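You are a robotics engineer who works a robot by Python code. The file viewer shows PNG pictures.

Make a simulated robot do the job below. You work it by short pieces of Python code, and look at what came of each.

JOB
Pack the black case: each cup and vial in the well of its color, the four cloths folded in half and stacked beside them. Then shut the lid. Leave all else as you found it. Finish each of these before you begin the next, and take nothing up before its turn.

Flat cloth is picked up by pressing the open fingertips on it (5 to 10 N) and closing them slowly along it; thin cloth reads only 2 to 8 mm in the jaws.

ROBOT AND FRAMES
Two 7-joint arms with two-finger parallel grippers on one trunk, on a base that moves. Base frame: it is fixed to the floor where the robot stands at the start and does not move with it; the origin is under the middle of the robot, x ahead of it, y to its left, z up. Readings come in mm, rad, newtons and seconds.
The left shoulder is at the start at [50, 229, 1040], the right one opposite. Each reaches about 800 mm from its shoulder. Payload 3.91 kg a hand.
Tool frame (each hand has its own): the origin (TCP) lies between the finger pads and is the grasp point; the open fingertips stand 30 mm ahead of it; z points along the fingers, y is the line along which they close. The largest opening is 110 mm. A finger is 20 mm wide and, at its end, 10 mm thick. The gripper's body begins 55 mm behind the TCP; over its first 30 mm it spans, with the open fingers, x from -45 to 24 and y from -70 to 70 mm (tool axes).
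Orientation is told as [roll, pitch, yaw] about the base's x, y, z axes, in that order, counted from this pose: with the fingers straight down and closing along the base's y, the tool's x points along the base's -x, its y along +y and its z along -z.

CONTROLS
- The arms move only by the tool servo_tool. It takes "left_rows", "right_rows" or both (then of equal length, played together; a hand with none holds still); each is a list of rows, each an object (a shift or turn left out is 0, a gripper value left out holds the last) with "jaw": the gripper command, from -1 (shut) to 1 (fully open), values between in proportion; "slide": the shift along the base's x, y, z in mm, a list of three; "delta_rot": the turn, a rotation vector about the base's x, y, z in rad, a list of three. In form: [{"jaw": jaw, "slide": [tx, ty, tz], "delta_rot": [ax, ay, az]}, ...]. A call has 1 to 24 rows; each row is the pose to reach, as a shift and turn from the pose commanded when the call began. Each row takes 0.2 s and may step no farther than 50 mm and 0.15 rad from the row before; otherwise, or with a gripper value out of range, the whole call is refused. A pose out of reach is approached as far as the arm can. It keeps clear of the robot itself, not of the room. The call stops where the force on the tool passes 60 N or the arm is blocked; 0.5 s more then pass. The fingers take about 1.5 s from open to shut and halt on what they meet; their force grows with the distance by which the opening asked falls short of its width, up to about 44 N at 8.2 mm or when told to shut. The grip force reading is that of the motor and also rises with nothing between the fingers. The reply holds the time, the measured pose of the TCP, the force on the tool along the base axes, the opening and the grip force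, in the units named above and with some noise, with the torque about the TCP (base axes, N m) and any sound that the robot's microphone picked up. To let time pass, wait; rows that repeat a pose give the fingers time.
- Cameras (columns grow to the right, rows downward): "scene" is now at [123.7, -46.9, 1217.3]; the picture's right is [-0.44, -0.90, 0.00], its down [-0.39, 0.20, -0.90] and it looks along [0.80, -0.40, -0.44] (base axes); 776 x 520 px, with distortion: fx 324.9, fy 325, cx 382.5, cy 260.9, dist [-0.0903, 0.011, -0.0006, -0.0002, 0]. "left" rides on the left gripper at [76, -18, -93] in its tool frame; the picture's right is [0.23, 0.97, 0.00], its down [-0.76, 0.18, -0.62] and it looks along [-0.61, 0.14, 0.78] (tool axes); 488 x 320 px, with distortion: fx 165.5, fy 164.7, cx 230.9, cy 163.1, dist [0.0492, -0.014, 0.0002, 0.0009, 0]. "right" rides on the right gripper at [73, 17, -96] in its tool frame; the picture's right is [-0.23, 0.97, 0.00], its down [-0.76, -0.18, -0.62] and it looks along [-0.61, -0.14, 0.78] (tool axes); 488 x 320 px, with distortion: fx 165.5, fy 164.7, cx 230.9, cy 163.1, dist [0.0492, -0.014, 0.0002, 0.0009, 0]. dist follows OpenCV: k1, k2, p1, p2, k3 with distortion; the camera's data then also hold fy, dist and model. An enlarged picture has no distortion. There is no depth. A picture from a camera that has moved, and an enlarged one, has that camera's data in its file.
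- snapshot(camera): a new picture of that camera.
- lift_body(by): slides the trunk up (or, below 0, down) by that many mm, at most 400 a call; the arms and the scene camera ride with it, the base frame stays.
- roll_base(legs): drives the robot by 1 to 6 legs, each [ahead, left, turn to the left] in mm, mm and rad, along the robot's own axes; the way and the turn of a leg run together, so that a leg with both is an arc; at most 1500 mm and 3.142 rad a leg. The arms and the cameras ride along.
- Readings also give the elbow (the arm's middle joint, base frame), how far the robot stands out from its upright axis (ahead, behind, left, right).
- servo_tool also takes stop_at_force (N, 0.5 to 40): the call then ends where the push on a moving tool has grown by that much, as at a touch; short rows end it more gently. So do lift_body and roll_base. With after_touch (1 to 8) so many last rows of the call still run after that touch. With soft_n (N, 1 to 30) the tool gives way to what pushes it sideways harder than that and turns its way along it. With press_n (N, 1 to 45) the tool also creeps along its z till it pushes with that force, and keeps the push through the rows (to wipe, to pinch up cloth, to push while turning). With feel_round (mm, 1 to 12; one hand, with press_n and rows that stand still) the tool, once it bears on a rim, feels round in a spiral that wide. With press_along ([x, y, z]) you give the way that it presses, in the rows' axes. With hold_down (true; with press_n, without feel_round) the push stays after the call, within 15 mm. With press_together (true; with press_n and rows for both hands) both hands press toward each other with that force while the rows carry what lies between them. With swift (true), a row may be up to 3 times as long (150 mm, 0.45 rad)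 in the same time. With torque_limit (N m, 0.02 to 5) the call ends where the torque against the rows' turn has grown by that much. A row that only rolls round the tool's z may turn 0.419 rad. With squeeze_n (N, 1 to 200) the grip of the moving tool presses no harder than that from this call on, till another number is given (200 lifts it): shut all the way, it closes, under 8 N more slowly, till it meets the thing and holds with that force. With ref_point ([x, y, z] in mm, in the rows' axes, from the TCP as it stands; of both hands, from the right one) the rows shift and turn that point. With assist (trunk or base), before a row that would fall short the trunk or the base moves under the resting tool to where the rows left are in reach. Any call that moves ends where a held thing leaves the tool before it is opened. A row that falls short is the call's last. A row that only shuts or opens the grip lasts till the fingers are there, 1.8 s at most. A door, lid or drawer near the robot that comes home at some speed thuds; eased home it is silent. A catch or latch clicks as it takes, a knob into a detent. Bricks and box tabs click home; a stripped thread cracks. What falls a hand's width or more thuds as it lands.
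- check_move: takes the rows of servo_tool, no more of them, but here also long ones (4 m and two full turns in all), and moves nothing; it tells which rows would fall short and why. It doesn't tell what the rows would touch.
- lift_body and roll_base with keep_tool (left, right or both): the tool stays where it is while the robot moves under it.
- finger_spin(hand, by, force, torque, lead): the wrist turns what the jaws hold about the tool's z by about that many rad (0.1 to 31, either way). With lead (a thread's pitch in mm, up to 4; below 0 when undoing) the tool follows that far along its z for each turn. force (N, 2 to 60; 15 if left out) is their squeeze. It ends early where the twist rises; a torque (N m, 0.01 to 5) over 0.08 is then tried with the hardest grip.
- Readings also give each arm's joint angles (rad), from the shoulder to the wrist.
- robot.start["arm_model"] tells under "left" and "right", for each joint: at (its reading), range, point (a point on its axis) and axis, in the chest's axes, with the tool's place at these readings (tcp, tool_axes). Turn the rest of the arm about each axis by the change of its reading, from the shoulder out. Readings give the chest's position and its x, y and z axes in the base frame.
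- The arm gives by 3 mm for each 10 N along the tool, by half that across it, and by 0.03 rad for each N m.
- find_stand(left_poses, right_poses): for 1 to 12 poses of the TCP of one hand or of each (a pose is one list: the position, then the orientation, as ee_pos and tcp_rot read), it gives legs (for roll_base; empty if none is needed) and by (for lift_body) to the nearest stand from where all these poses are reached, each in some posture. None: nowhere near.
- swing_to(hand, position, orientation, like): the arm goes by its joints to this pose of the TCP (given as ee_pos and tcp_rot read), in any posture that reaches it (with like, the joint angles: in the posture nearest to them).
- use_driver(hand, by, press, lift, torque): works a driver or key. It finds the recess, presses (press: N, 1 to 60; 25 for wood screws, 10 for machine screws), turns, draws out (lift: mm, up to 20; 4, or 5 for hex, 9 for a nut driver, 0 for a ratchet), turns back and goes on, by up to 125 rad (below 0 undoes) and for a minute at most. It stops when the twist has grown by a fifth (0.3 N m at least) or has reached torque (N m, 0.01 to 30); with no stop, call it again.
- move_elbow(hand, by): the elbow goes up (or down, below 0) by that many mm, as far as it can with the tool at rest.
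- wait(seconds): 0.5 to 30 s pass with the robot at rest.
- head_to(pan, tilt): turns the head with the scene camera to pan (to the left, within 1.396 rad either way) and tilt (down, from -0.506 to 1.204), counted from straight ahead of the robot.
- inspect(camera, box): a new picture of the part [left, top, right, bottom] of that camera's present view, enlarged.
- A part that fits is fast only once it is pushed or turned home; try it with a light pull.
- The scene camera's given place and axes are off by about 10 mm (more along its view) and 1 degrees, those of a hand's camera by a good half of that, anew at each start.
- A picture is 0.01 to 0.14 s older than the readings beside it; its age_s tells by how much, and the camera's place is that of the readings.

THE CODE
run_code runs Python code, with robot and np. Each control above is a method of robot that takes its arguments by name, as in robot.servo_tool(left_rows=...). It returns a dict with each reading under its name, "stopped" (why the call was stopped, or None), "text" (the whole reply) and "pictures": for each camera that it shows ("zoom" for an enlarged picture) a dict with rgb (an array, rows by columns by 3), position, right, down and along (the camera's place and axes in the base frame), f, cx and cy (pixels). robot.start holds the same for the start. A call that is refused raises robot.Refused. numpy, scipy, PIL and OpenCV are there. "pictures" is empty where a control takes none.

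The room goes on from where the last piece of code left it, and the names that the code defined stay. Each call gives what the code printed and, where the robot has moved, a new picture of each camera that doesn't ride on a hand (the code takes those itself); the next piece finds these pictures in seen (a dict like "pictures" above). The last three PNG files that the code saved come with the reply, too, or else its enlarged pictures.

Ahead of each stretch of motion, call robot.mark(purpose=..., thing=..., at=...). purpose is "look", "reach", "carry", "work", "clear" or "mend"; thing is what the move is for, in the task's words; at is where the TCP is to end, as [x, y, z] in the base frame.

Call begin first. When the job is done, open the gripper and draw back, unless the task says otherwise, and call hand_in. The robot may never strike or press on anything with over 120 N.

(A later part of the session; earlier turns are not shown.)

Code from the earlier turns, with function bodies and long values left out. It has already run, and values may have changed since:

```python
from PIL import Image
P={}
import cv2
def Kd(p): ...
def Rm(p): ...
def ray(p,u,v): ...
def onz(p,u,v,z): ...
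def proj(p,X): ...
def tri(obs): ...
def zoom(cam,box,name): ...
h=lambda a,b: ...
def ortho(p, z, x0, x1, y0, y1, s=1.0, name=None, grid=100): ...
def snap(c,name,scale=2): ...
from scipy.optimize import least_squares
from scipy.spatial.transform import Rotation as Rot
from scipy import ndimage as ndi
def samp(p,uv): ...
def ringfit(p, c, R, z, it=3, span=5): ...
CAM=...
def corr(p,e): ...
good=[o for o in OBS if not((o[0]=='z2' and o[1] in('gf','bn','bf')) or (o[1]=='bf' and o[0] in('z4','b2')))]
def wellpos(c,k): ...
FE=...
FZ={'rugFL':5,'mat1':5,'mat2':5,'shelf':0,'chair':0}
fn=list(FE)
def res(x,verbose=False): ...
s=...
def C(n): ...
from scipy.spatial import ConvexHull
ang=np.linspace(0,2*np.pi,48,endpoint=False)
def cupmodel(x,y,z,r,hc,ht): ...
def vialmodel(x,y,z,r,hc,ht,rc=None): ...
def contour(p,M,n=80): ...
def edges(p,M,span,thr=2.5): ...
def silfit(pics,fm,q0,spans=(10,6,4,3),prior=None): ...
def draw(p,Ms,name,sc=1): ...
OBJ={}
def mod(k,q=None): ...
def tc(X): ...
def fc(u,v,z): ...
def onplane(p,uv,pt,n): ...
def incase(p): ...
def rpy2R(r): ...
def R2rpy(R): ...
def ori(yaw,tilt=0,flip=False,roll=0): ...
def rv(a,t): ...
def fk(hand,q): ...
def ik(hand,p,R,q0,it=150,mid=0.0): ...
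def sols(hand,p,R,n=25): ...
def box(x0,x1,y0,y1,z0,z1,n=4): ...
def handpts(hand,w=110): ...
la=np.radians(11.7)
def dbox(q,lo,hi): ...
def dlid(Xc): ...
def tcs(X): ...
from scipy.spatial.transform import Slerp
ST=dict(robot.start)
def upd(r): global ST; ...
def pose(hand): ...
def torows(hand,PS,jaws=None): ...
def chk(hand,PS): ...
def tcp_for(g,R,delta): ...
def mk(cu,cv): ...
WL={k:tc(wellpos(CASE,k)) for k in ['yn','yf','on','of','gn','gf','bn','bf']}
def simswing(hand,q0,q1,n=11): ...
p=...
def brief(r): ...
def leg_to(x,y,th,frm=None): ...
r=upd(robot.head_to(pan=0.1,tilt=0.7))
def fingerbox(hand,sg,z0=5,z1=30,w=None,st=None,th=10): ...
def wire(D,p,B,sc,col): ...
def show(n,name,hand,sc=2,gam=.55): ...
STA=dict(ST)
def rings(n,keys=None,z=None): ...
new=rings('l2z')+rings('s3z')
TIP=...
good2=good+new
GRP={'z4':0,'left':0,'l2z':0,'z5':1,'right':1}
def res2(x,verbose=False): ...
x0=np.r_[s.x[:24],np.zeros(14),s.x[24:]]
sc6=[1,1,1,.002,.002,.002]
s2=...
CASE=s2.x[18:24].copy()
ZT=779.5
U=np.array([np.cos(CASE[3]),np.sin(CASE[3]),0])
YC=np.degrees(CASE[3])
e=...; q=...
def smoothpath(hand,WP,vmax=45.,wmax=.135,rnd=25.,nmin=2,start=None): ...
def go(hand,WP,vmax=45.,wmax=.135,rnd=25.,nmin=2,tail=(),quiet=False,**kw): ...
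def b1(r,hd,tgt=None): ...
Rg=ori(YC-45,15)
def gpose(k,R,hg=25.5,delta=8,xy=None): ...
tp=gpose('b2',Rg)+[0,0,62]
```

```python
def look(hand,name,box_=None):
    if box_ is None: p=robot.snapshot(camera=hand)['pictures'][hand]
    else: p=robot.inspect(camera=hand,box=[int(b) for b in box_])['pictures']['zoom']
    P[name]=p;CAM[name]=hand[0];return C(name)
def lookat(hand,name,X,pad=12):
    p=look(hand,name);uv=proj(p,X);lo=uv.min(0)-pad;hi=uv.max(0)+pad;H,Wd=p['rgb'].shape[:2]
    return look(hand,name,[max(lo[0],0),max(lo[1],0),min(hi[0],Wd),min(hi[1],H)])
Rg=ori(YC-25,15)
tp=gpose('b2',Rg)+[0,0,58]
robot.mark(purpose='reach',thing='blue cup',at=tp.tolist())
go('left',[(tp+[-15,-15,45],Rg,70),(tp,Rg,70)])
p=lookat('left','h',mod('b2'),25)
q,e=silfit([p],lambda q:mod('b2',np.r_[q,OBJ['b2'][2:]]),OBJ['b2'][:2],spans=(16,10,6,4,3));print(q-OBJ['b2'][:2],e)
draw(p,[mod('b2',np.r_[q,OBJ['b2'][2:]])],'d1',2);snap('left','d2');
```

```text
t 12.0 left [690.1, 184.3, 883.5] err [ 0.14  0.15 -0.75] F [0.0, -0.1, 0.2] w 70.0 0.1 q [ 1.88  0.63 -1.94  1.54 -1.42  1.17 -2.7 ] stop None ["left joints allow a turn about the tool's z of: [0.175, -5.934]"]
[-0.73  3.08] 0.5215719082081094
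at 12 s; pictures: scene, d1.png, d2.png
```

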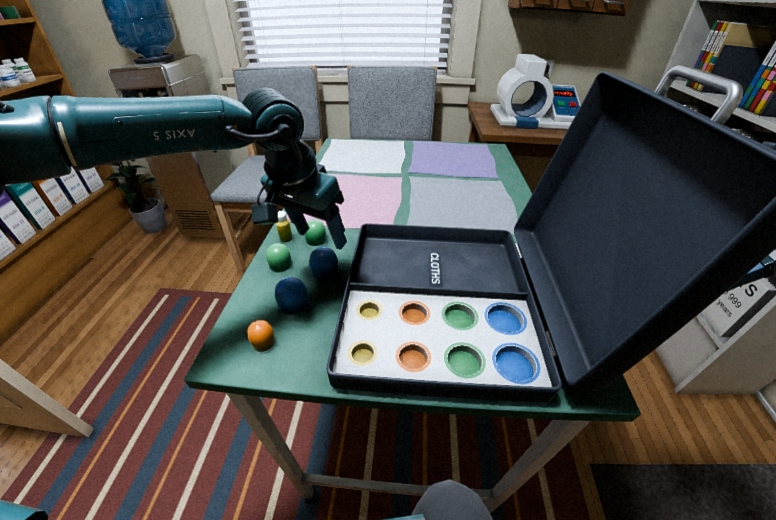

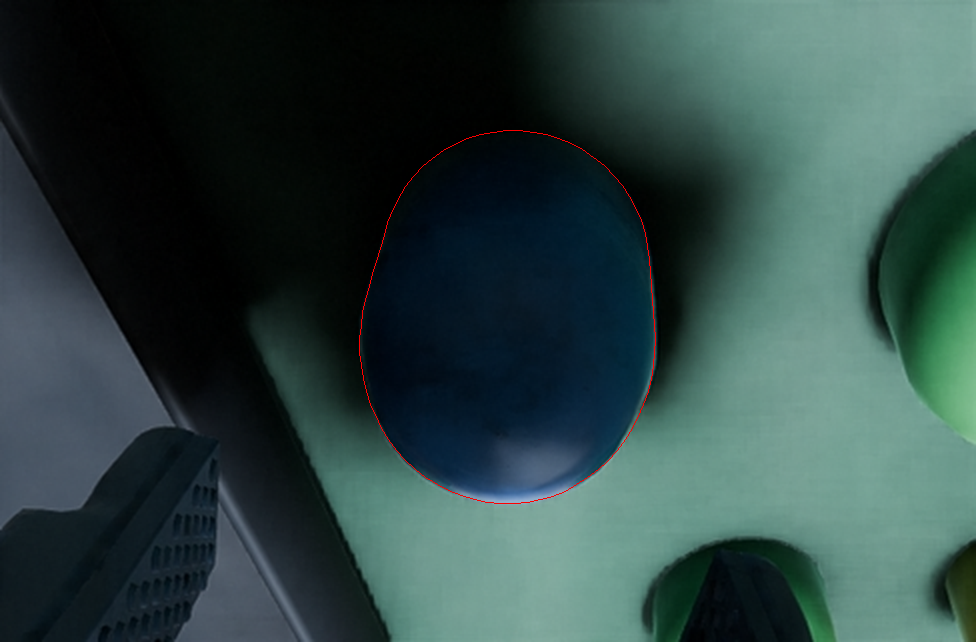

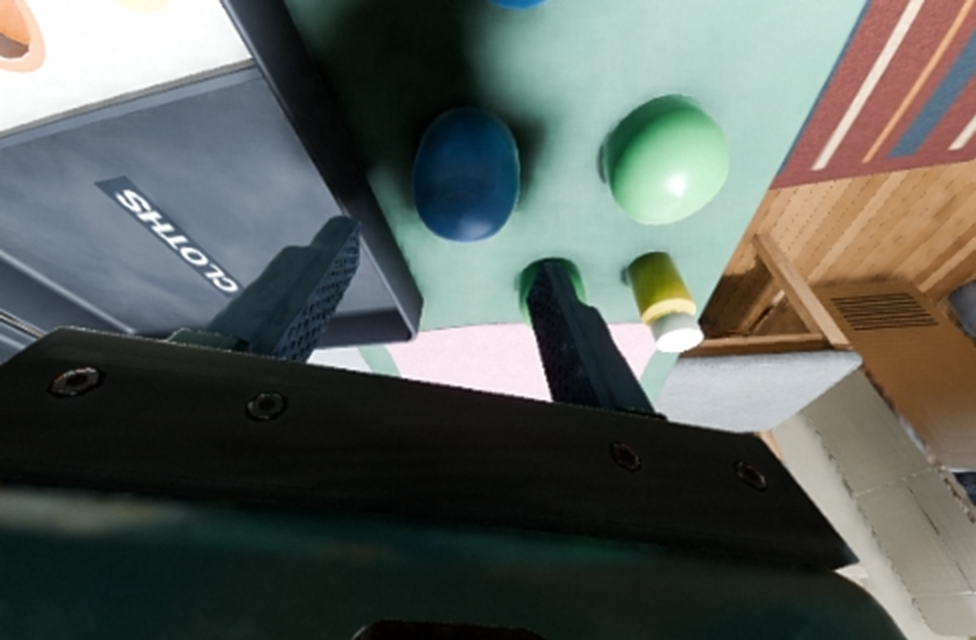

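```python
def locate(hand,k,fitz=True,name='h',spans=(16,10,6,4,3),off=(0,0,0)):
    p=lookat(hand,name,mod(k)+off,25);M=mod(k)
    if fitz: q,e=silfit([p],lambda q:M+q-100,np.array(off)+100.,spans=spans,prior=lambda q:[(q[2]-100-off[2])/3]);q=q-100
    else: q,e=silfit([p],lambda q:M+np.r_[q-100,off[2]],np.array(off[:2])+100.,spans=spans);q=np.r_[q-100,off[2]]
    print(k,'offset',q,'res',round(e,2));return q,p
for k in('b2','g1','v1'):
    locate('left',k,True);q,p=locate('left',k,False)
```

```text
b2 offset [-0.62  3.04 -0.25] res 0.51
b2 offset [-0.74  3.08  0.  ] res 0.51
g1 offset [-1.53  1.92  0.37] res 0.51
g1 offset [-1.36  2.13  0.  ] res 0.49
v1 offset [-0.71  3.09 -0.7 ] res 0.64
v1 offset [-1.49  2.58  0.  ] res 0.62
at 12 s; pictures: 066_zoom.png, 068_zoom.png, 070_zoom.png
```

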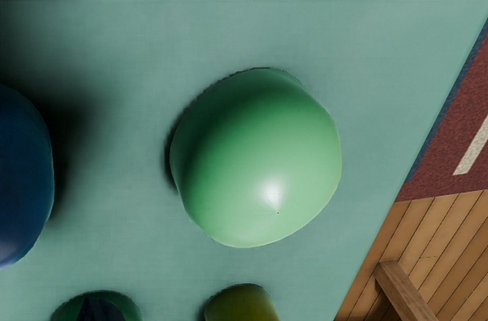

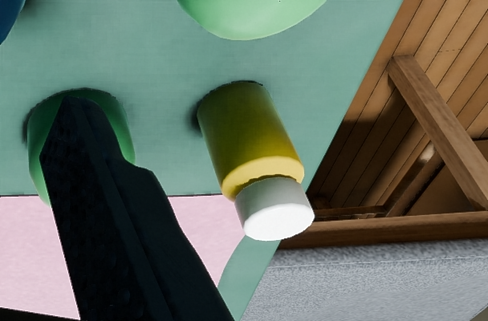

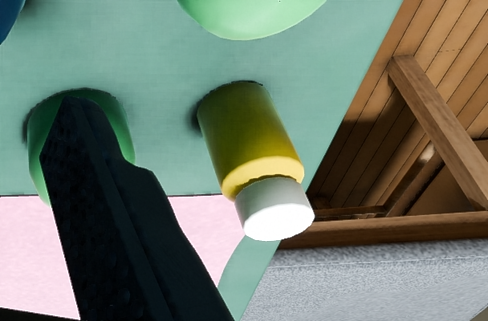

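```python
def dlid2(Xc):
    a=Xc[:,1]+255;b=Xc[:,2]-823
    q=np.c_[Xc[:,0],-a*np.cos(la)-b*np.sin(la),-a*np.sin(la)+b*np.cos(la)]
    bs=[([-52,36,0],[290,40,294]),([-52,0,0],[-47,40,294]),([285,0,0],[290,40,294]),([-52,0,0],[290,40,4]),([-52,0,290],[290,40,294]),([60,0,290],[175,30,335])]
    return np.min([dbox(q,*b_) for b_ in bs],0)
def hp(hand,w):
    cy=-18 if hand=='left' else 17
    return np.r_[box(-10,10,w/2,w/2+10,0,30,3),box(-10,10,-w/2-10,-w/2,0,30,3),box(-12,12,w/2,w/2+17,-55,0,3),box(-12,12,-w/2-17,-w/2,-55,0,3),box(-45,24,-78,78,-115,-55,12),box(62,105,cy-22,cy+22,-135,-80),box(-42,42,-42,42,-220,-115,6)]
def lidclear(hand,p,R,w=60): return dlid2(tcs(hp(hand,w)@R.T+p)).min()
for w,yw in(('bf',-50),('bf',-60),('bn',-60),('bn',-75)):
    R_=ori(YC+yw,15);print(w,yw,lidclear('left',tcp_for(wellpos(CASE,w)+[0,0,10],R_,8),R_))
HELD={}
def pick(hand,k,off,R,hg=25.5,delta=8,sq=12,thing=''):
    c=np.r_[OBJ[k][:2],ZT]+off
    tp=tcp_for(c+[0,0,hg],R,delta)
    robot.mark(purpose='reach',thing=thing,at=tp.tolist())
    r=go(hand,[(tp,R)],vmax=25,tail=[0],squeeze_n=sq)
    p,Rr_=pose(hand);b=Rr_.T@(c-p);b[1]=0
    HELD[hand]=dict(k=k,b=b,up=Rr_.T@np.array([0,0,1.]));print('held',HELD[hand]);return r
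def tcp_at(hand,bottom,R): return np.array(bottom)-R@HELD[hand]['b']
pick('left','b2',np.array([-.7,3.0,0]),Rg,thing='blue cup')
```

```text
bf -50 12.460406376441904
bf -60 18.039701122749022
bn -60 3.787689237926372
bn -75 20.24876884249277
t 15.3 left [689.5, 187.3, 826.7] err [0.24 0.15 0.45] F [-0.1, 0.2, 0.5] w 44.5 7.3 q [ 1.78  0.63 -1.97  1.55 -1.51  1.06 -2.68] stop None ["left joints allow a turn about the tool's z of: [0.175, -5.76]"]
held {'k': 'b2', 'b': array([ 7.05,  0.  , 46.99]), 'up': array([-0.26,  0.  , -0.97])}
at 15 s; pictures: scene
```

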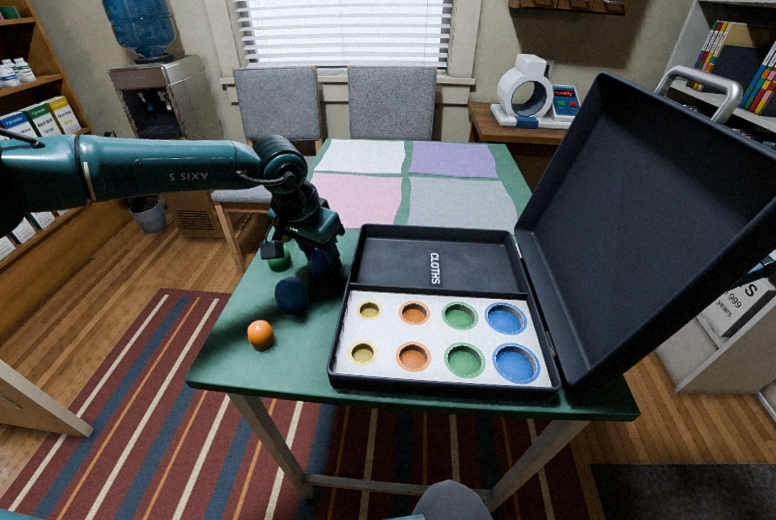

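```python
r=upd(robot.snapshot(camera='left'));b1(r,'left')
q,p=locate('left','b2',True,off=(-.7,3,0))
I=dict(p);I['rgb']=(255*(p['rgb']/255.)**.55).astype('u1')
draw(I,[mod('b2')+q],'d1',2)
zoom('scene',[280,220,370,300],'d2');
```

```text
Traceback (most recent call last):
  File "code28", line 1, in <module>
    r=upd(robot.snapshot(camera='left'));b1(r,'left')
                                         ~~^^^^^^^^^^
  File "code24", line 40, in b1
    print('t',r['clock'],hd,r[hd+'_ee_pos'],'' if tgt is None else 'err %s'%(np.array(r[hd+'_ee_pos'])-tgt),'F',r[hd+'_force'],'w',r[hd+'_grip_width'],r[hd+'_grip_force'],'q',np.round(r[hd+'_joint angles'],2),'stop',r['stopped'],ex)
              ~^^^^^^^^^
KeyError: 'clock'
at 15 s; pictures: none, as the robot has not moved
```

```python
print(r['text'])
q,p=locate('left','b2',True,off=(-.7,3,0))
I=dict(p);I['rgb']=(255*(p['rgb']/255.)**.55).astype('u1')
draw(I,[mod('b2')+q],'d1',2)
zoom('scene',[280,220,370,300],'d2');
```

```text
taken
b2 offset [ 4.36  1.08 -7.01] res 0.97
d2 (519, 776, 3) 2090.4 761.3 265.3
at 15 s; pictures: d1.png, d2.png
```

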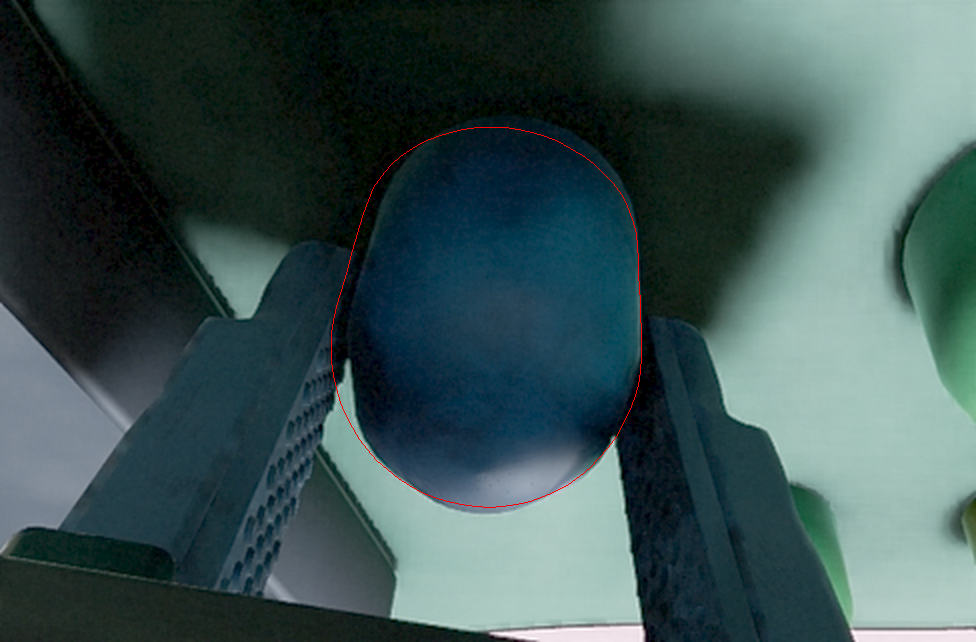

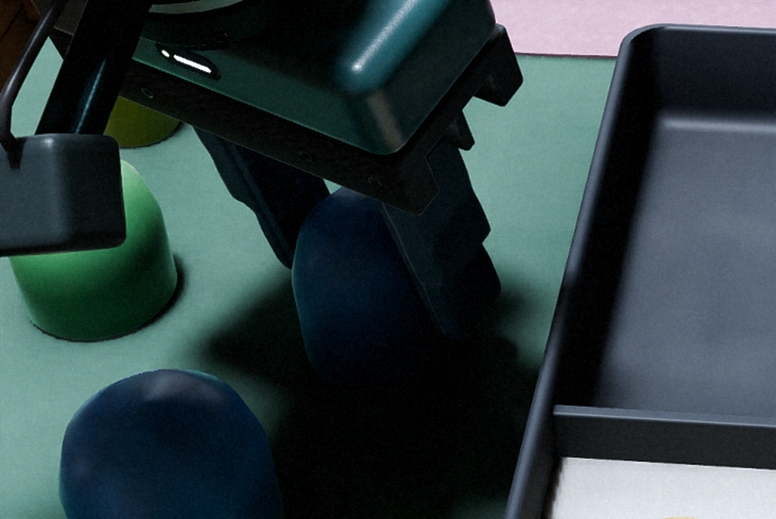

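```python
I['rgb']=(255*(p['rgb']/255.)**.4).astype('u1')
draw(I,[mod('b2')+[-.7,3,0]],'d1',2)
print(ST['text'])
```

```text
clock: 15.3
left_ee_pos: [689.5, 187.3, 826.7]
left_tcp_rot: [0.005, -0.265, -0.295]
left_force: [-0.1, 0.2, 0.5]
left_wrist_torque: [0.01, 0.02, 0.0]
left_grip_width: 44.5
left_grip_force: 7.3
left_joint angles: [1.784, 0.632, -1.974, 1.548, -1.513, 1.065, -2.677]
left_elbow: [409.0, 375.0, 1085.9]
right_ee_pos: [691.4, -359.0, 925.1]
right_tcp_rot: [0.002, 0.875, -1.422]
right_force: [-0.1, -0.6, -0.6]
right_wrist_torque: [0.1, 0.03, 0.01]
right_grip_width: 110.0
right_grip_force: 0.1
right_joint angles: [1.314, 1.185, -1.169, 1.255, -0.838, 1.618, -1.45]
right_elbow: [416.2, -540.1, 1012.9]
left joints allow a turn about the tool's z of: [0.175, -5.76]
trunk travel left (down, up): [-258.0, 245.0]
robot x, y, heading: [164.0, -57.7, 0.141]
stands out: [590.0, 300.0, 470.0, 570.0]
chest position: [162.6, -62.3, 1038.8]
chest axes: [[0.9894, 0.1451, 0.0], [-0.1451, 0.9894, 0.0], [0.0, 0.0, 1.0]]
head pan, tilt: [0.098, 0.702]
at 15 s; pictures: d1.png
```

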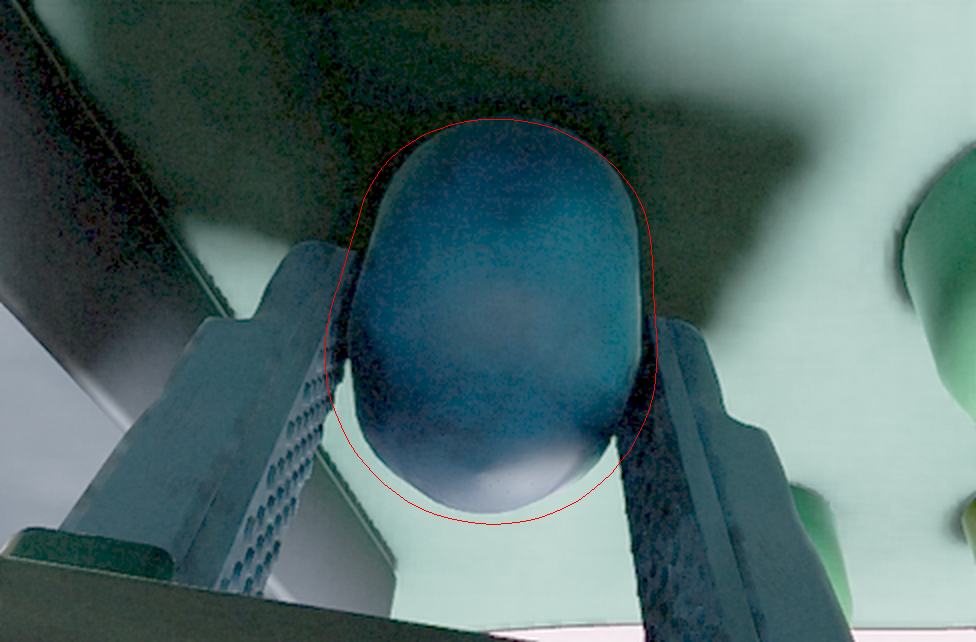

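```python
def carry(hand,w,R,thing,zc=848,hov=15,off=(0,0,0),via=(),**kw):
    p,R0=pose(hand);b0=p+R0@HELD[hand]['b'];wp=wellpos(CASE,w)+off
    WP=[(p+[0,0,zc-b0[2]],R0)]+list(via)+[(tcp_at(hand,[wp[0],wp[1],zc-5],R),R),(tcp_at(hand,wp+[0,0,hov],R),R)]
    robot.mark(purpose='carry',thing=thing,at=WP[-1][0].tolist())
    return go(hand,WP,vmax=42,rnd=18,**kw)
def heldmodel(hand,sy=None):
    H=HELD[hand];k=H['k'];p,R=pose(hand);M=mod(k)-np.r_[OBJ[k][:2],ZT]
    y=R[:,1].copy();y[2]=0;y/=np.linalg.norm(y)
    if sy: M=M+np.outer(M@y,y)*(sy-1)
    return M+p+R@H['b']
def wellring(w,R_=None):
    c=wellpos(CASE,w);r_=R_ or {'y':20,'o':24,'g':28,'b':32}[w[0]];return np.c_[c[0]+r_*np.cos(ang),c[1]+r_*np.sin(ang),np.full(48,c[2])]
Rp=ori(YC-60,15)
carry('left','bf',Rp,'blue cup',squeeze_n=7)
p=lookat('left','h',np.r_[wellring('bf'),heldmodel('left')],14)
I=dict(p);I['rgb']=(255*(p['rgb']/255.)**.6).astype('u1')
draw(I,[heldmodel('left',.9),wellring('bf'),wellring('bf',27.3)],'d1',2);snap('left','d2');
```

```text
t 18.2 left [635.1, -131.1, 861.1] err [ 0.03 -0.06  0.18] F [-0.1, 0.1, -0.1] w 43.9 4.8 q [ 1.78 -0.06 -1.82  1.35 -1.39  1.12 -2.8 ] stop None ["left joints allow a turn about the tool's z of: [0.175, -5.934]"]
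at 18 s; pictures: scene, d1.png, d2.png
```

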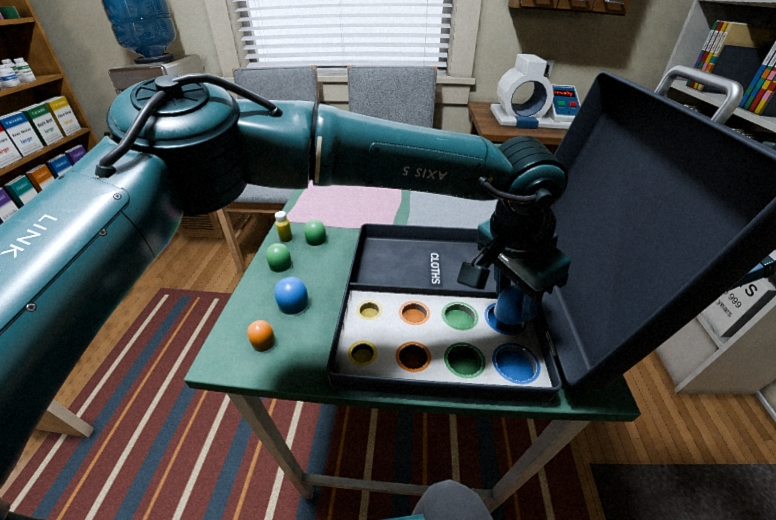

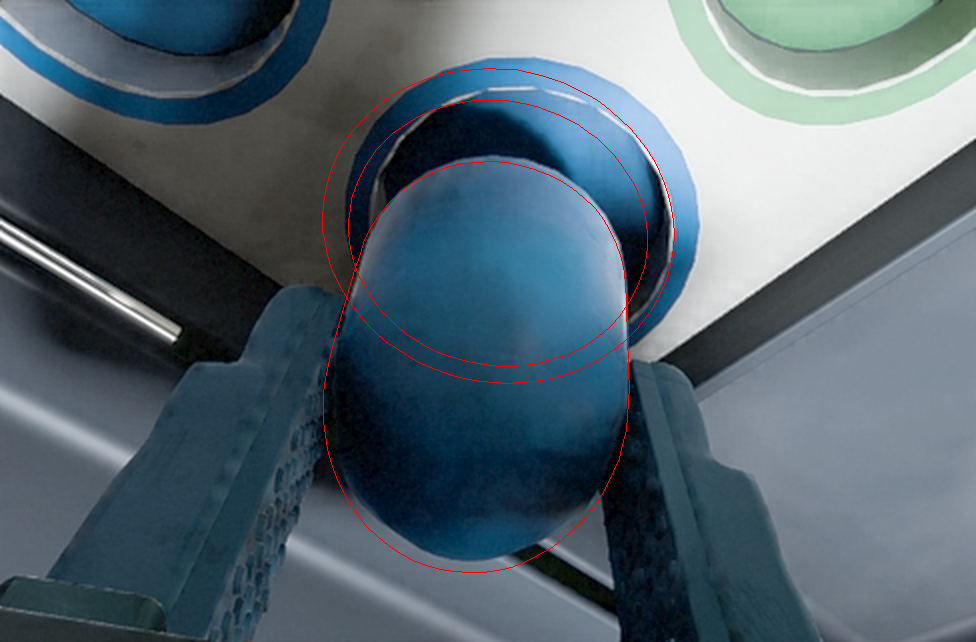

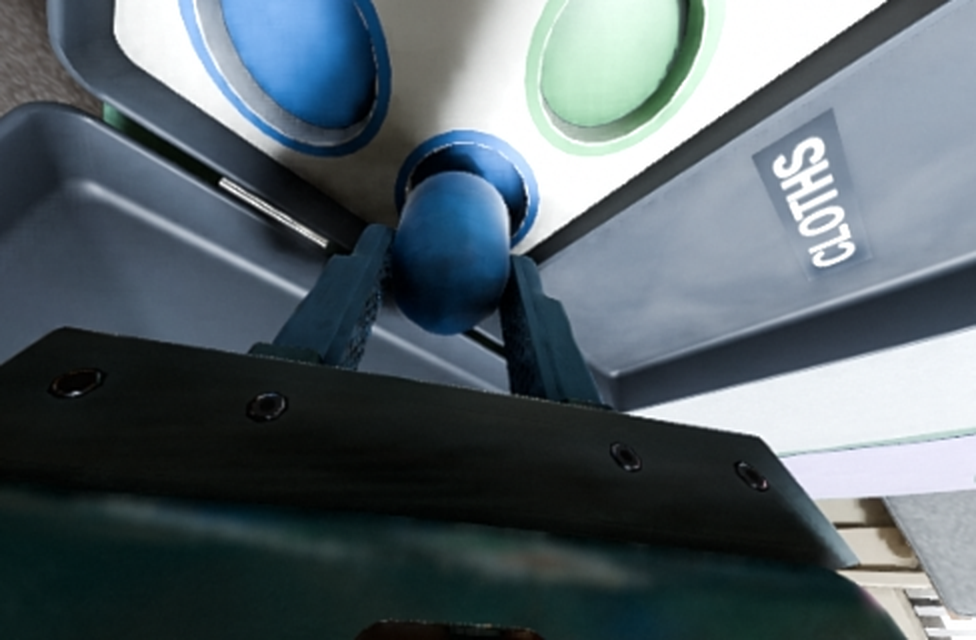

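```python
from matplotlib.path import Path as MP
PLACED={}
def inhull(p,M,uv,grow=3):
    q=proj(p,M);hv=q[ConvexHull(q).vertices];c=hv.mean(0);hv=hv+(hv-c)/np.linalg.norm(hv-c,axis=1)[:,None]*grow
    return MP(hv).contains_points(uv)
def fingers(hand):
    return [fingerbox(hand,sg,z0=-55,th=16) for sg in(1,-1)]
def wellfit(hand,pics,keys,occ,off0=(0,0,0),spans=(6,3,2,1.5)):
    q=np.array(off0,float);a=np.linspace(0,2*np.pi,90,endpoint=False);D=np.c_[np.cos(a),np.sin(a),0*a]
    for sp in spans:
        ED=[]
        for p in pics:
            H,Wd=p['rgb'].shape[:2]
            for k in keys:
                R_={'y':20.2,'o':24.1,'g':28.1,'b':32.1}[k[0]];c=wellpos(CASE,k)+q;rr=np.arange(R_-sp,R_+sp+1.5,.15)
                for d in D:
                    X=c+rr[:,None]*d
                    if ((X-p['position'])@p['along']).min()<25: continue
                    uv=proj(p,X)
                    if uv.min()<1 or uv[:,0].max()>Wd-2 or uv[:,1].max()>H-2: continue
                    if any(inhull(p,M,uv[[0,len(uv)//2,-1]]).any() for M in occ): continue
                    col=samp(p,uv)+3;ch=col/col.sum(1)[:,None];out=ch[-6:].mean(0)
                    if np.abs(out-1/3).max()>.05 or col[-6:].mean()<35: continue
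                    lin=np.linalg.norm(col-col[-6:].mean(0),axis=1)/col[-6:].mean()
                    sg=max(1.5,.5*len(rr)/max(np.linalg.norm(uv[0]-uv[-1]),1))
                    g=-np.gradient(ndi.gaussian_filter1d(lin,sg))
                    idx=[i for i in range(1,len(g)-1) if g[i]>=g[i-1] and g[i]>g[i+1] and g[i]>.3*g.max() and np.linalg.norm(ch[max(i-6,0)]-out)>.025]
                    if idx: ED.append((p,k,R_,uv[idx[-1]]))
        rays=np.array([ray(p,*uv) for p,k,R_,uv in ED]);os=np.array([e[0]['position'] for e in ED]);cs=np.array([wellpos(CASE,e[1]) for e in ED]);Rs=np.array([e[2] for e in ED])
        def f(q_):
            X=os+rays*((cs[:,2]+q_[2]-os[:,2])/rays[:,2])[:,None]
            return np.r_[np.linalg.norm(X[:,:2]-cs[:,:2]-q_[:2],axis=1)-Rs,(q_[2]-off0[2])/8]
        s_=least_squares(f,q,loss='cauchy',f_scale=max(.3,sp/6));q=s_.x
    print('well offset',q,'n',len(ED),'med',round(np.median(abs(f(q))),2),{k:sum(e[1]==k for e in ED) for k in keys});return q
def heldfit(hand,p,sy0=.9):
    p_,R=pose(hand);y=R[:,1].copy();y[2]=0;y/=np.linalg.norm(y);x=np.cross(y,[0,0,1.])
    fm=lambda q:heldmodel(hand,q[2])+x*(q[0]-100)+y*(q[1]-100)
    q,e=silfit([p],fm,[100,100,sy0],spans=(7,5,4,3),prior=lambda q:[(q[1]-100)/.5,(q[2]-sy0)/.03])
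    d=x*(q[0]-100)+y*(q[1]-100);print('held shift',d,'(x,y)',q[:2]-100,'sy',round(q[2],3),'res',round(e,2));return d,fm(q)
pz=C('h');pf=look('left','hf');pw=look('left','hw',[70,0,380,140])
occ=[heldmodel('left')]+fingers('left')
qw=wellfit('left',[pw],['bf','bn','gf'],occ)
qw2=wellfit('left',[pz],['bf','bn','gf'],occ,qw)
d,M=heldfit('left',pz)
I=dict(pz);I['rgb']=(255*(pz['rgb']/255.)**.6).astype('u1')
draw(I,[M,wellring('bf')+qw,wellring('bf',27.3)+qw,wellring('gf')+qw,wellring('bn')+qw],'d1',2)
```

```text
Traceback (most recent call last):
  File "code32", line 1, in <module>
    from matplotlib.path import Path as MP
ModuleNotFoundError: No module named 'matplotlib'
at 18 s; pictures: none, as the robot has not moved
```

```python
PLACED={}
def hullmask(p,Ms,grow=4):
    H,Wd=p['rgb'].shape[:2];m=np.zeros((H,Wd),'u1')
    for M in Ms:
        M=M[((M-p['position'])@p['along'])>15]
        if len(M)<3: continue
        q=np.clip(proj(p,M),-3000,3000);cv2.fillConvexPoly(m,cv2.convexHull(np.round(q).astype('i4')),1)
    return cv2.dilate(m,np.ones((2*grow+1,2*grow+1),'u1'))
def fingers(hand):
    return [fingerbox(hand,sg,z0=-55,th=16) for sg in(1,-1)]
def wellfit(hand,pics,keys,occ,off0=(0,0,0),spans=(6,3,2,1.5)):
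    q=np.array(off0,float);a=np.linspace(0,2*np.pi,90,endpoint=False);D=np.c_[np.cos(a),np.sin(a),0*a]
    masks=[hullmask(p,occ) for p in pics]
    for sp in spans:
        ED=[]
        for p,mk_ in zip(pics,masks):
            H,Wd=p['rgb'].shape[:2]
            for k in keys:
                R_={'y':20.2,'o':24.1,'g':28.1,'b':32.1}[k[0]];c=wellpos(CASE,k)+q;rr=np.arange(R_-sp,R_+sp+1.5,.15)
                for d in D:
                    X=c+rr[:,None]*d
                    if ((X-p['position'])@p['along']).min()<25: continue
                    uv=proj(p,X)
                    if uv.min()<1 or uv[:,0].max()>Wd-2 or uv[:,1].max()>H-2: continue
                    if mk_[uv[:,1].astype(int),uv[:,0].astype(int)].any(): continue
                    col=samp(p,uv)+3;ch=col/col.sum(1)[:,None];out=ch[-6:].mean(0)
                    if np.abs(out-1/3).max()>.05 or col[-6:].mean()<35: continue
                    lin=np.linalg.norm(col-col[-6:].mean(0),axis=1)/col[-6:].mean()
                    sg=max(1.5,.5*len(rr)/max(np.linalg.norm(uv[0]-uv[-1]),1))
                    g=-np.gradient(ndi.gaussian_filter1d(lin,sg))
                    idx=[i for i in range(1,len(g)-1) if g[i]>=g[i-1] and g[i]>g[i+1] and g[i]>.3*g.max() and np.linalg.norm(ch[max(i-6,0)]-out)>.025]
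                    if idx: ED.append((p,k,R_,uv[idx[-1]]))
        rays=np.array([ray(p,*uv) for p,k,R_,uv in ED]);os=np.array([e[0]['position'] for e in ED]);cs=np.array([wellpos(CASE,e[1]) for e in ED]);Rs=np.array([e[2] for e in ED])
        def f(q_):
            X=os+rays*((cs[:,2]+q_[2]-os[:,2])/rays[:,2])[:,None]
            return np.r_[np.linalg.norm(X[:,:2]-cs[:,:2]-q_[:2],axis=1)-Rs,(q_[2]-off0[2])/8]
        s_=least_squares(f,q,loss='cauchy',f_scale=max(.3,sp/6));q=s_.x
    print('well offset',q,'n',len(ED),'med',round(np.median(abs(f(q))),2),{k:sum(e[1]==k for e in ED) for k in keys});return q
def heldfit(hand,p,sy0=.9):
    p_,R=pose(hand);y=R[:,1].copy();y[2]=0;y/=np.linalg.norm(y);x=np.cross(y,[0,0,1.])
    fm=lambda q:heldmodel(hand,q[2])+x*(q[0]-100)+y*(q[1]-100)
    q,e=silfit([p],fm,[100,100,sy0],spans=(7,5,4,3),prior=lambda q:[(q[1]-100)/.5,(q[2]-sy0)/.03])
    d=x*(q[0]-100)+y*(q[1]-100);print('held shift',d,'(x,y)',q[:2]-100,'sy',round(q[2],3),'res',round(e,2));return d,fm(q)
pz=C('h');pw=look('left','hw',[70,0,380,140])
occ=[heldmodel('left')]+fingers('left')
qw=wellfit('left',[pw],['bf','bn','gf'],occ)
qw2=wellfit('left',[pz],['bf','bn','gf'],occ,qw)
d,M=heldfit('left',pz)
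I=dict(pz);I['rgb']=(255*(pz['rgb']/255.)**.6).astype('u1')
draw(I,[M,wellring('bf')+qw,wellring('bf',27.3)+qw,wellring('gf')+qw,wellring('bn')+qw],'d1',2)
```

```text
well offset [ 2.13  3.47 -2.13] n 139 med 0.15 {'bf': 38, 'bn': 38, 'gf': 63}
well offset [ 2.24  3.57 -1.82] n 91 med 0.15 {'bf': 41, 'bn': 23, 'gf': 27}
held shift [-0.64  0.85  0.  ] (x,y) [-1.07  0.02] sy 0.876 res 0.38
at 18 s; pictures: d1.png
```

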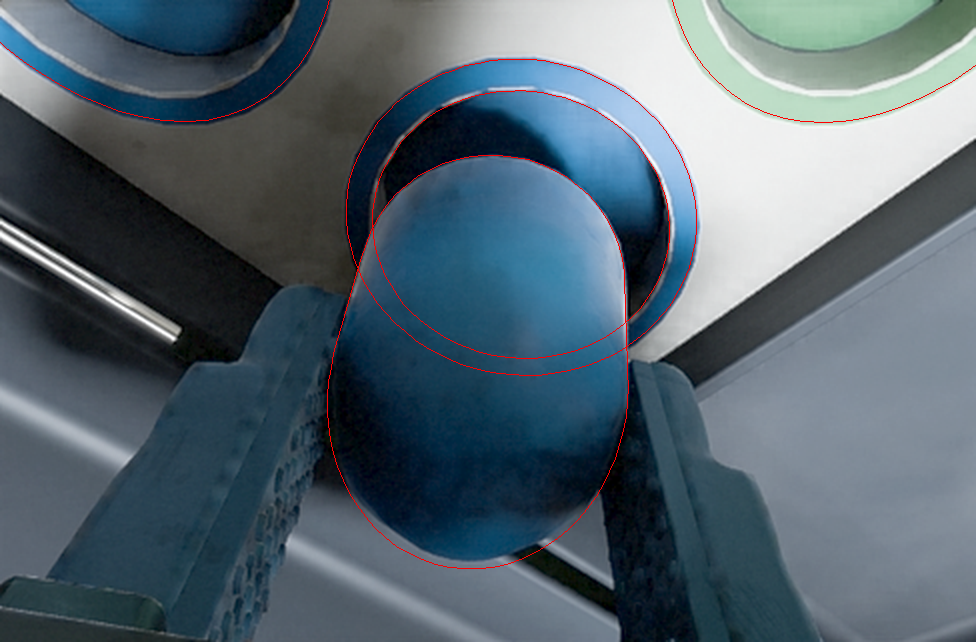

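```python
def insert(hand,w,qw,d,thing,depth=13.,F=6):
    p,R=pose(hand);HELD[hand]['b']=HELD[hand]['b']+R.T@d
    wp=wellpos(CASE,w)+qw
    t1=tcp_at(hand,wp+[0,0,7],R);t2=tcp_at(hand,wp+[0,0,-depth],R)
    robot.mark(purpose='carry',thing=thing,at=t2.tolist())
    r=go(hand,[(t1,R),(t2,R)],vmax=5,rnd=2,stop_at_force=F)
    p,R=pose(hand);dep=wp[2]-(p+R@HELD[hand]['b'])[2];print('depth in well',round(dep,1));return dep
dep=insert('left','bf',qw,d,'blue cup')
p=look('left','h',[130,40,330,190]);Image.fromarray((255*(p['rgb']/255.)**.6).astype('u1')).resize((976,642),Image.LANCZOS).save('d1.png')
```

```text
t 20.0 left [637.6, -128.6, 832.0] err [-0.38 -0.31  1.21] F [-0.5, 0.4, 2.4] w 43.9 4.3 q [ 1.73 -0.06 -1.85  1.34 -1.43  1.08 -2.8 ] stop None ["left joints allow a turn about the tool's z of: [0.175, -6.109]"]
depth in well 11.8
at 20 s; pictures: scene, d1.png
```

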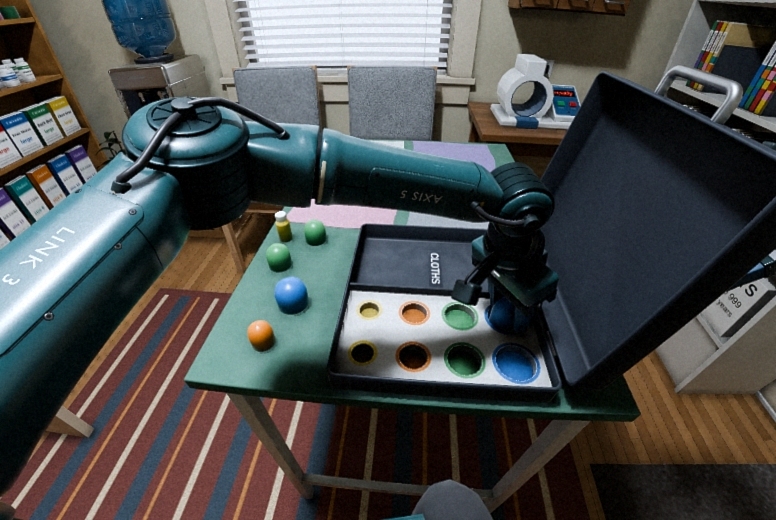

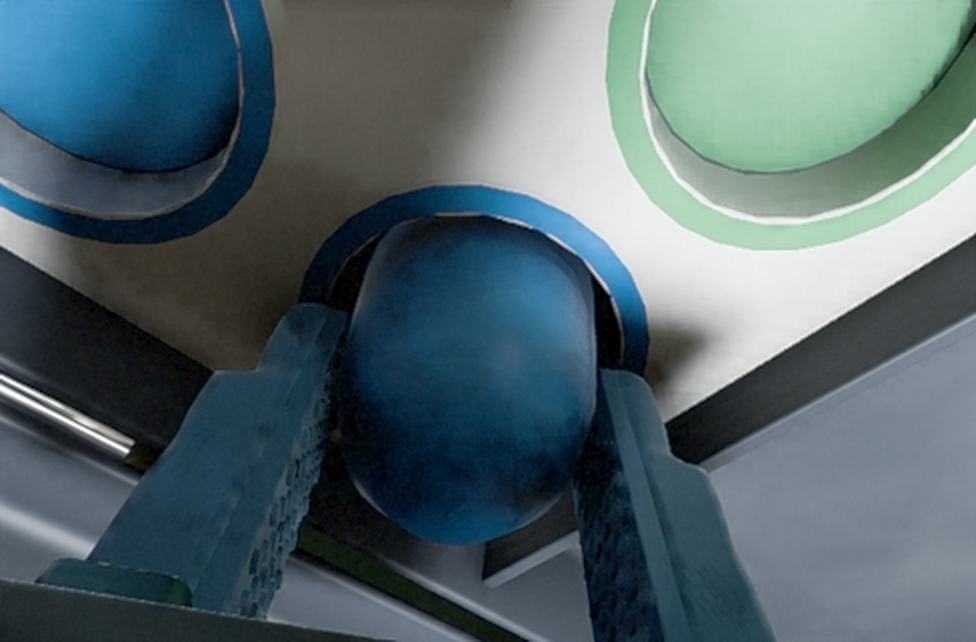

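```python
def go(hand,WP,vmax=45.,wmax=.135,rnd=25.,nmin=2,tail=(),head=(),quiet=False,**kw):
    PS,jaws=smoothpath(hand,WP,vmax,wmax,rnd,nmin)
    for w in head: PS.insert(0,pose(hand));jaws.insert(0,w/55-1)
    for w in tail: PS.append(PS[-1]);jaws.append(w/55-1)
    assert len(PS)<=24,len(PS)
    rows=torows(hand,PS,jaws)
    c=robot.check_move(**{hand+'_rows':rows})
    if 'every row is in reach' not in c['text']: raise RuntimeError(c['text'])
    r=upd(robot.servo_tool(**{hand+'_rows':rows},**kw))
    if not quiet: b1(r,hand,WP[-1][0])
    return r
OFF=np.array([-1,2.5,0])
def leave_to(w,k2,R2,wopen,w2,thing,hov=56,hg=25.5):
    PLACED[w]=HELD['left']['k'];p,R=pose('left')
    tp=gpose(k2,R2,hg)+OFF+[0,0,hov]
    robot.mark(purpose='reach',thing=thing,at=tp.tolist())
    up=p+[0,0,62]-R[:,2]*[8,8,0]/.26
    go('left',[(up,R,wopen),(np.r_[tp[:2],max(tp[2],up[2])]-[0,0,0],R2,w2),(tp,R2,w2)],head=[wopen],rnd=18,vmax=42)
    q,p=locate('left',k2,False,off=OFF)
    I=dict(p);I['rgb']=(255*(p['rgb']/255.)**.6).astype('u1');draw(I,[mod(k2)+q],'d1',1)
    return q
Rg=ori(YC-25,15)
q=leave_to('bf','b1',Rg,55,70,'blue cup')
zoom('scene',[430,280,560,395],'d2');
```

```text
t 23.0 left [599.6, 209.9, 881.0] err [-0.55  0.84 -1.25] F [0.3, 0.0, 0.3] w 70.0 0.1 q [ 1.99  0.9  -2.    1.94 -1.5   1.17 -2.57] stop None ["left joints allow a turn about the tool's z of: [0.349, -5.585]"]
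b1 offset [-0.13  3.72  0.  ] res 0.48
d2 (519, 776, 3) 1392.5 -112.1 -82.3
at 23 s; pictures: scene, d1.png, d2.png
```

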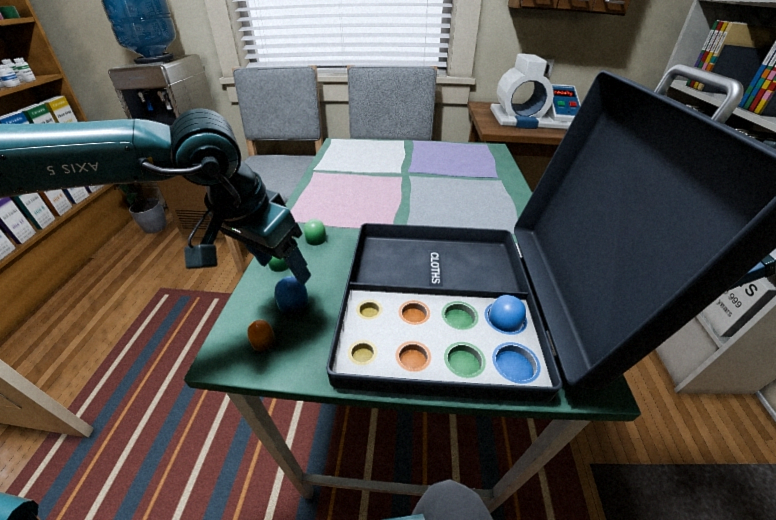

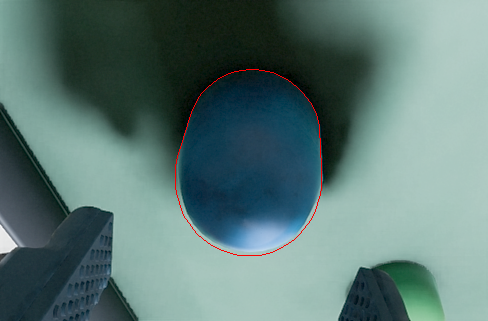

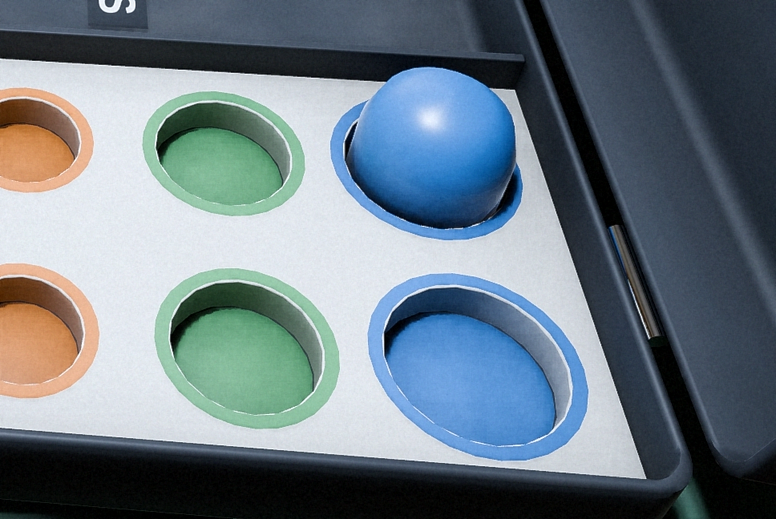

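```python
def hovercheck(hand,w,keys,off0,sy0):
    pz=lookat(hand,'h',np.r_[wellring(w),heldmodel(hand)],22)
    occ=[heldmodel(hand)]+fingers(hand)+[placedmod(a,b)+off0 for a,b in PLACED.items()]
    qw=wellfit(hand,[pz],keys,occ,off0,spans=(4,3,2,1.5))
    d,M=heldfit(hand,pz,sy0)
    I=dict(pz);I['rgb']=(255*(pz['rgb']/255.)**.6).astype('u1')
    r_={'y':15.3,'o':19.3,'g':23.3,'b':27.3}[w[0]]
    draw(I,[M,wellring(w)+qw,wellring(w,r_)+qw],'d1',2);return qw,d
def placedmod(w,k): return mod(k)-np.r_[OBJ[k][:2],ZT]+wellpos(CASE,w)-[0,0,15]
pick('left','b1',q,Rg,hg=26,sq=6,thing='blue cup')
Rp=ori(YC-73,15);WO=np.array([2.2,3.5,-2.])
carry('left','bn',Rp,'blue cup',off=WO)
qw,d=hovercheck('left','bn',['bn','gn','gf'],WO,ST['left_grip_width']/50)
```

```text
t 26.3 left [601.4, 209.7, 827.3] err [ 0.38 -0.59  0.55] F [0.0, 0.1, 0.6] w 45.7 5.9 q [ 1.87  0.88 -2.04  1.93 -1.62  1.07 -2.52] stop None ["left joints allow a turn about the tool's z of: [0.349, -5.411]"]
held {'k': 'b1', 'b': array([ 7.3 ,  0.  , 47.52]), 'up': array([-0.26,  0.  , -0.97])}
t 29.2 left [561.2, -138.9, 858.7] err [ 0.12 -0.51 -0.8 ] F [0.0, 0.2, -0.2] w 44.0 4.6 q [ 1.81 -0.01 -1.8   1.63 -1.42  1.08 -2.8 ] stop None ["left joints allow a turn about the tool's z of: [0.175, -5.934]"]
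well offset [ 2.3   2.78 -3.54] n 81 med 0.11 {'bn': 32, 'gn': 26, 'gf': 23}
held shift [-1.13  1.57 -0.  ] (x,y) [-1.9  -0.35] sy 0.869 res 0.1
at 29 s; pictures: scene, d1.png
```

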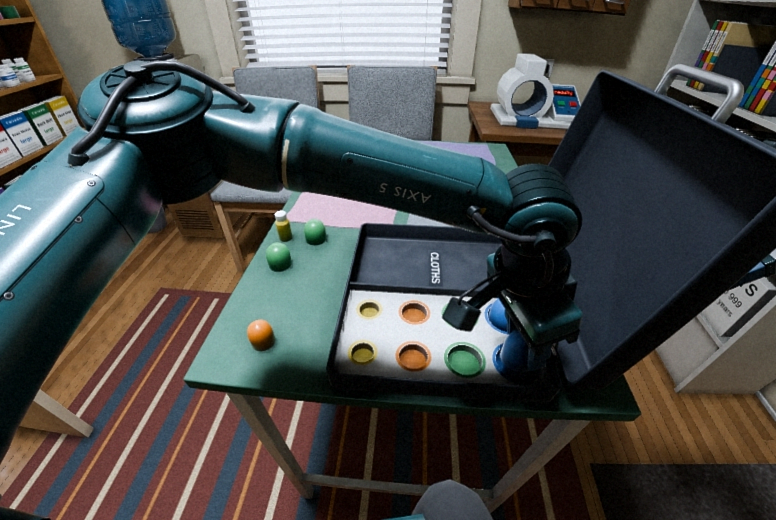

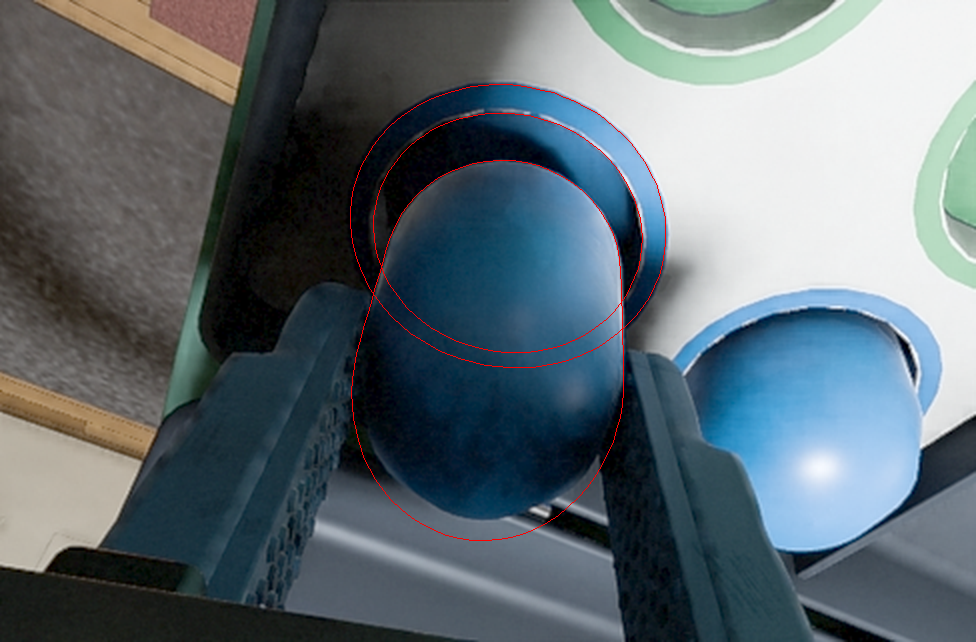

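```python
def heldfit(hand,p,sy0=.9,spans=(12,9,7,5,4,3)):
    p_,R=pose(hand);y=R[:,1].copy();y[2]=0;y/=np.linalg.norm(y);x=np.cross(y,[0,0,1.]);z=np.array([0,0,1.])
    fm=lambda q:heldmodel(hand,q[2])+x*(q[0]-100)+y*(q[1]-100)+z*(q[3]-100)
    q,e=silfit([p],fm,[100,100,sy0,100],spans=spans,prior=lambda q:[(q[1]-100)/.5,(q[2]-sy0)/.03,(q[3]-100)/3])
    d=x*(q[0]-100)+y*(q[1]-100)+z*(q[3]-100);print('held shift',d,'(x,y,z)',q[[0,1,3]]-100,'sy',round(q[2],3),'res',round(e,2));return d,fm(q)
pz=C('h');d,M=heldfit('left',pz,.88)
I=dict(pz);I['rgb']=(255*(pz['rgb']/255.)**.45).astype('u1');draw(I,[M],'d1',2)
pw=look('left','hw',[90,0,400,170])
occ=[heldmodel('left')]+fingers('left')+[placedmod('bf','b2')+WO]
wellfit('left',[pw],['bn','gn','gf','bf'],occ,qw,spans=(2,1.5))
```

```text
held shift [ 1.06 -2.04 -7.74] (x,y,z) [ 2.3   0.09 -7.74] sy 0.914 res 0.45
well offset [ 1.07  3.25 -1.54] n 155 med 0.26 {'bn': 29, 'gn': 53, 'gf': 65, 'bf': 8}
at 29 s; pictures: d1.png
```

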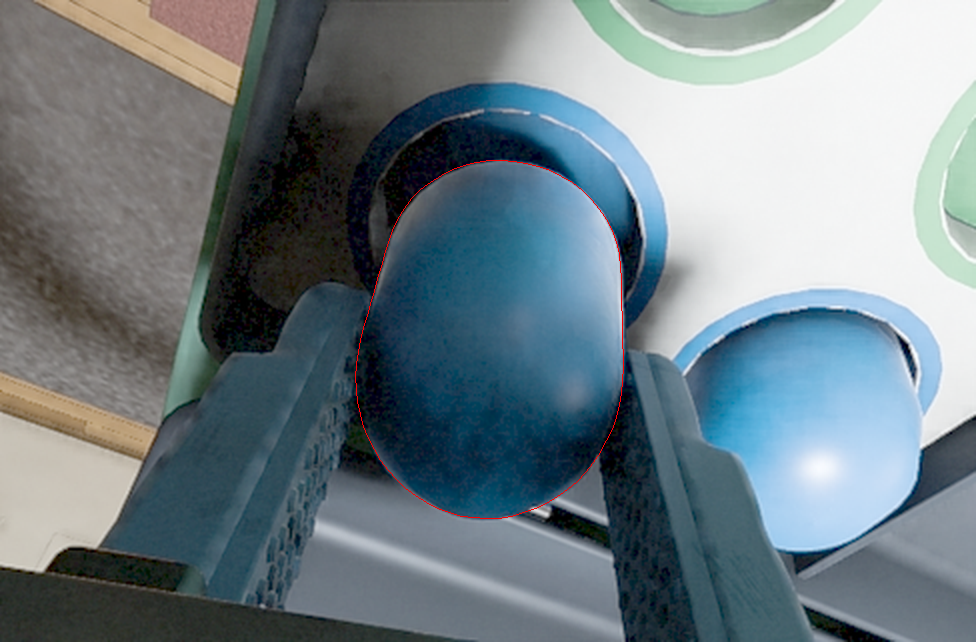

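```python
zoom('scene',[470,310,570,395],'sz');CAM['sz']='s';ps=C('sz')
I=dict(ps);I['rgb']=(255*(ps['rgb']/255.)**.45).astype('u1')
draw(I,[M-qw,heldmodel('left',.88)+[-1.13,1.57,0]-qw,wellring('bn'),wellring('gn')],'d1',2)
```

```text
sz (519, 776, 3) 1848.1 -423.1 -282.0
at 29 s; pictures: sz.png, d1.png
```

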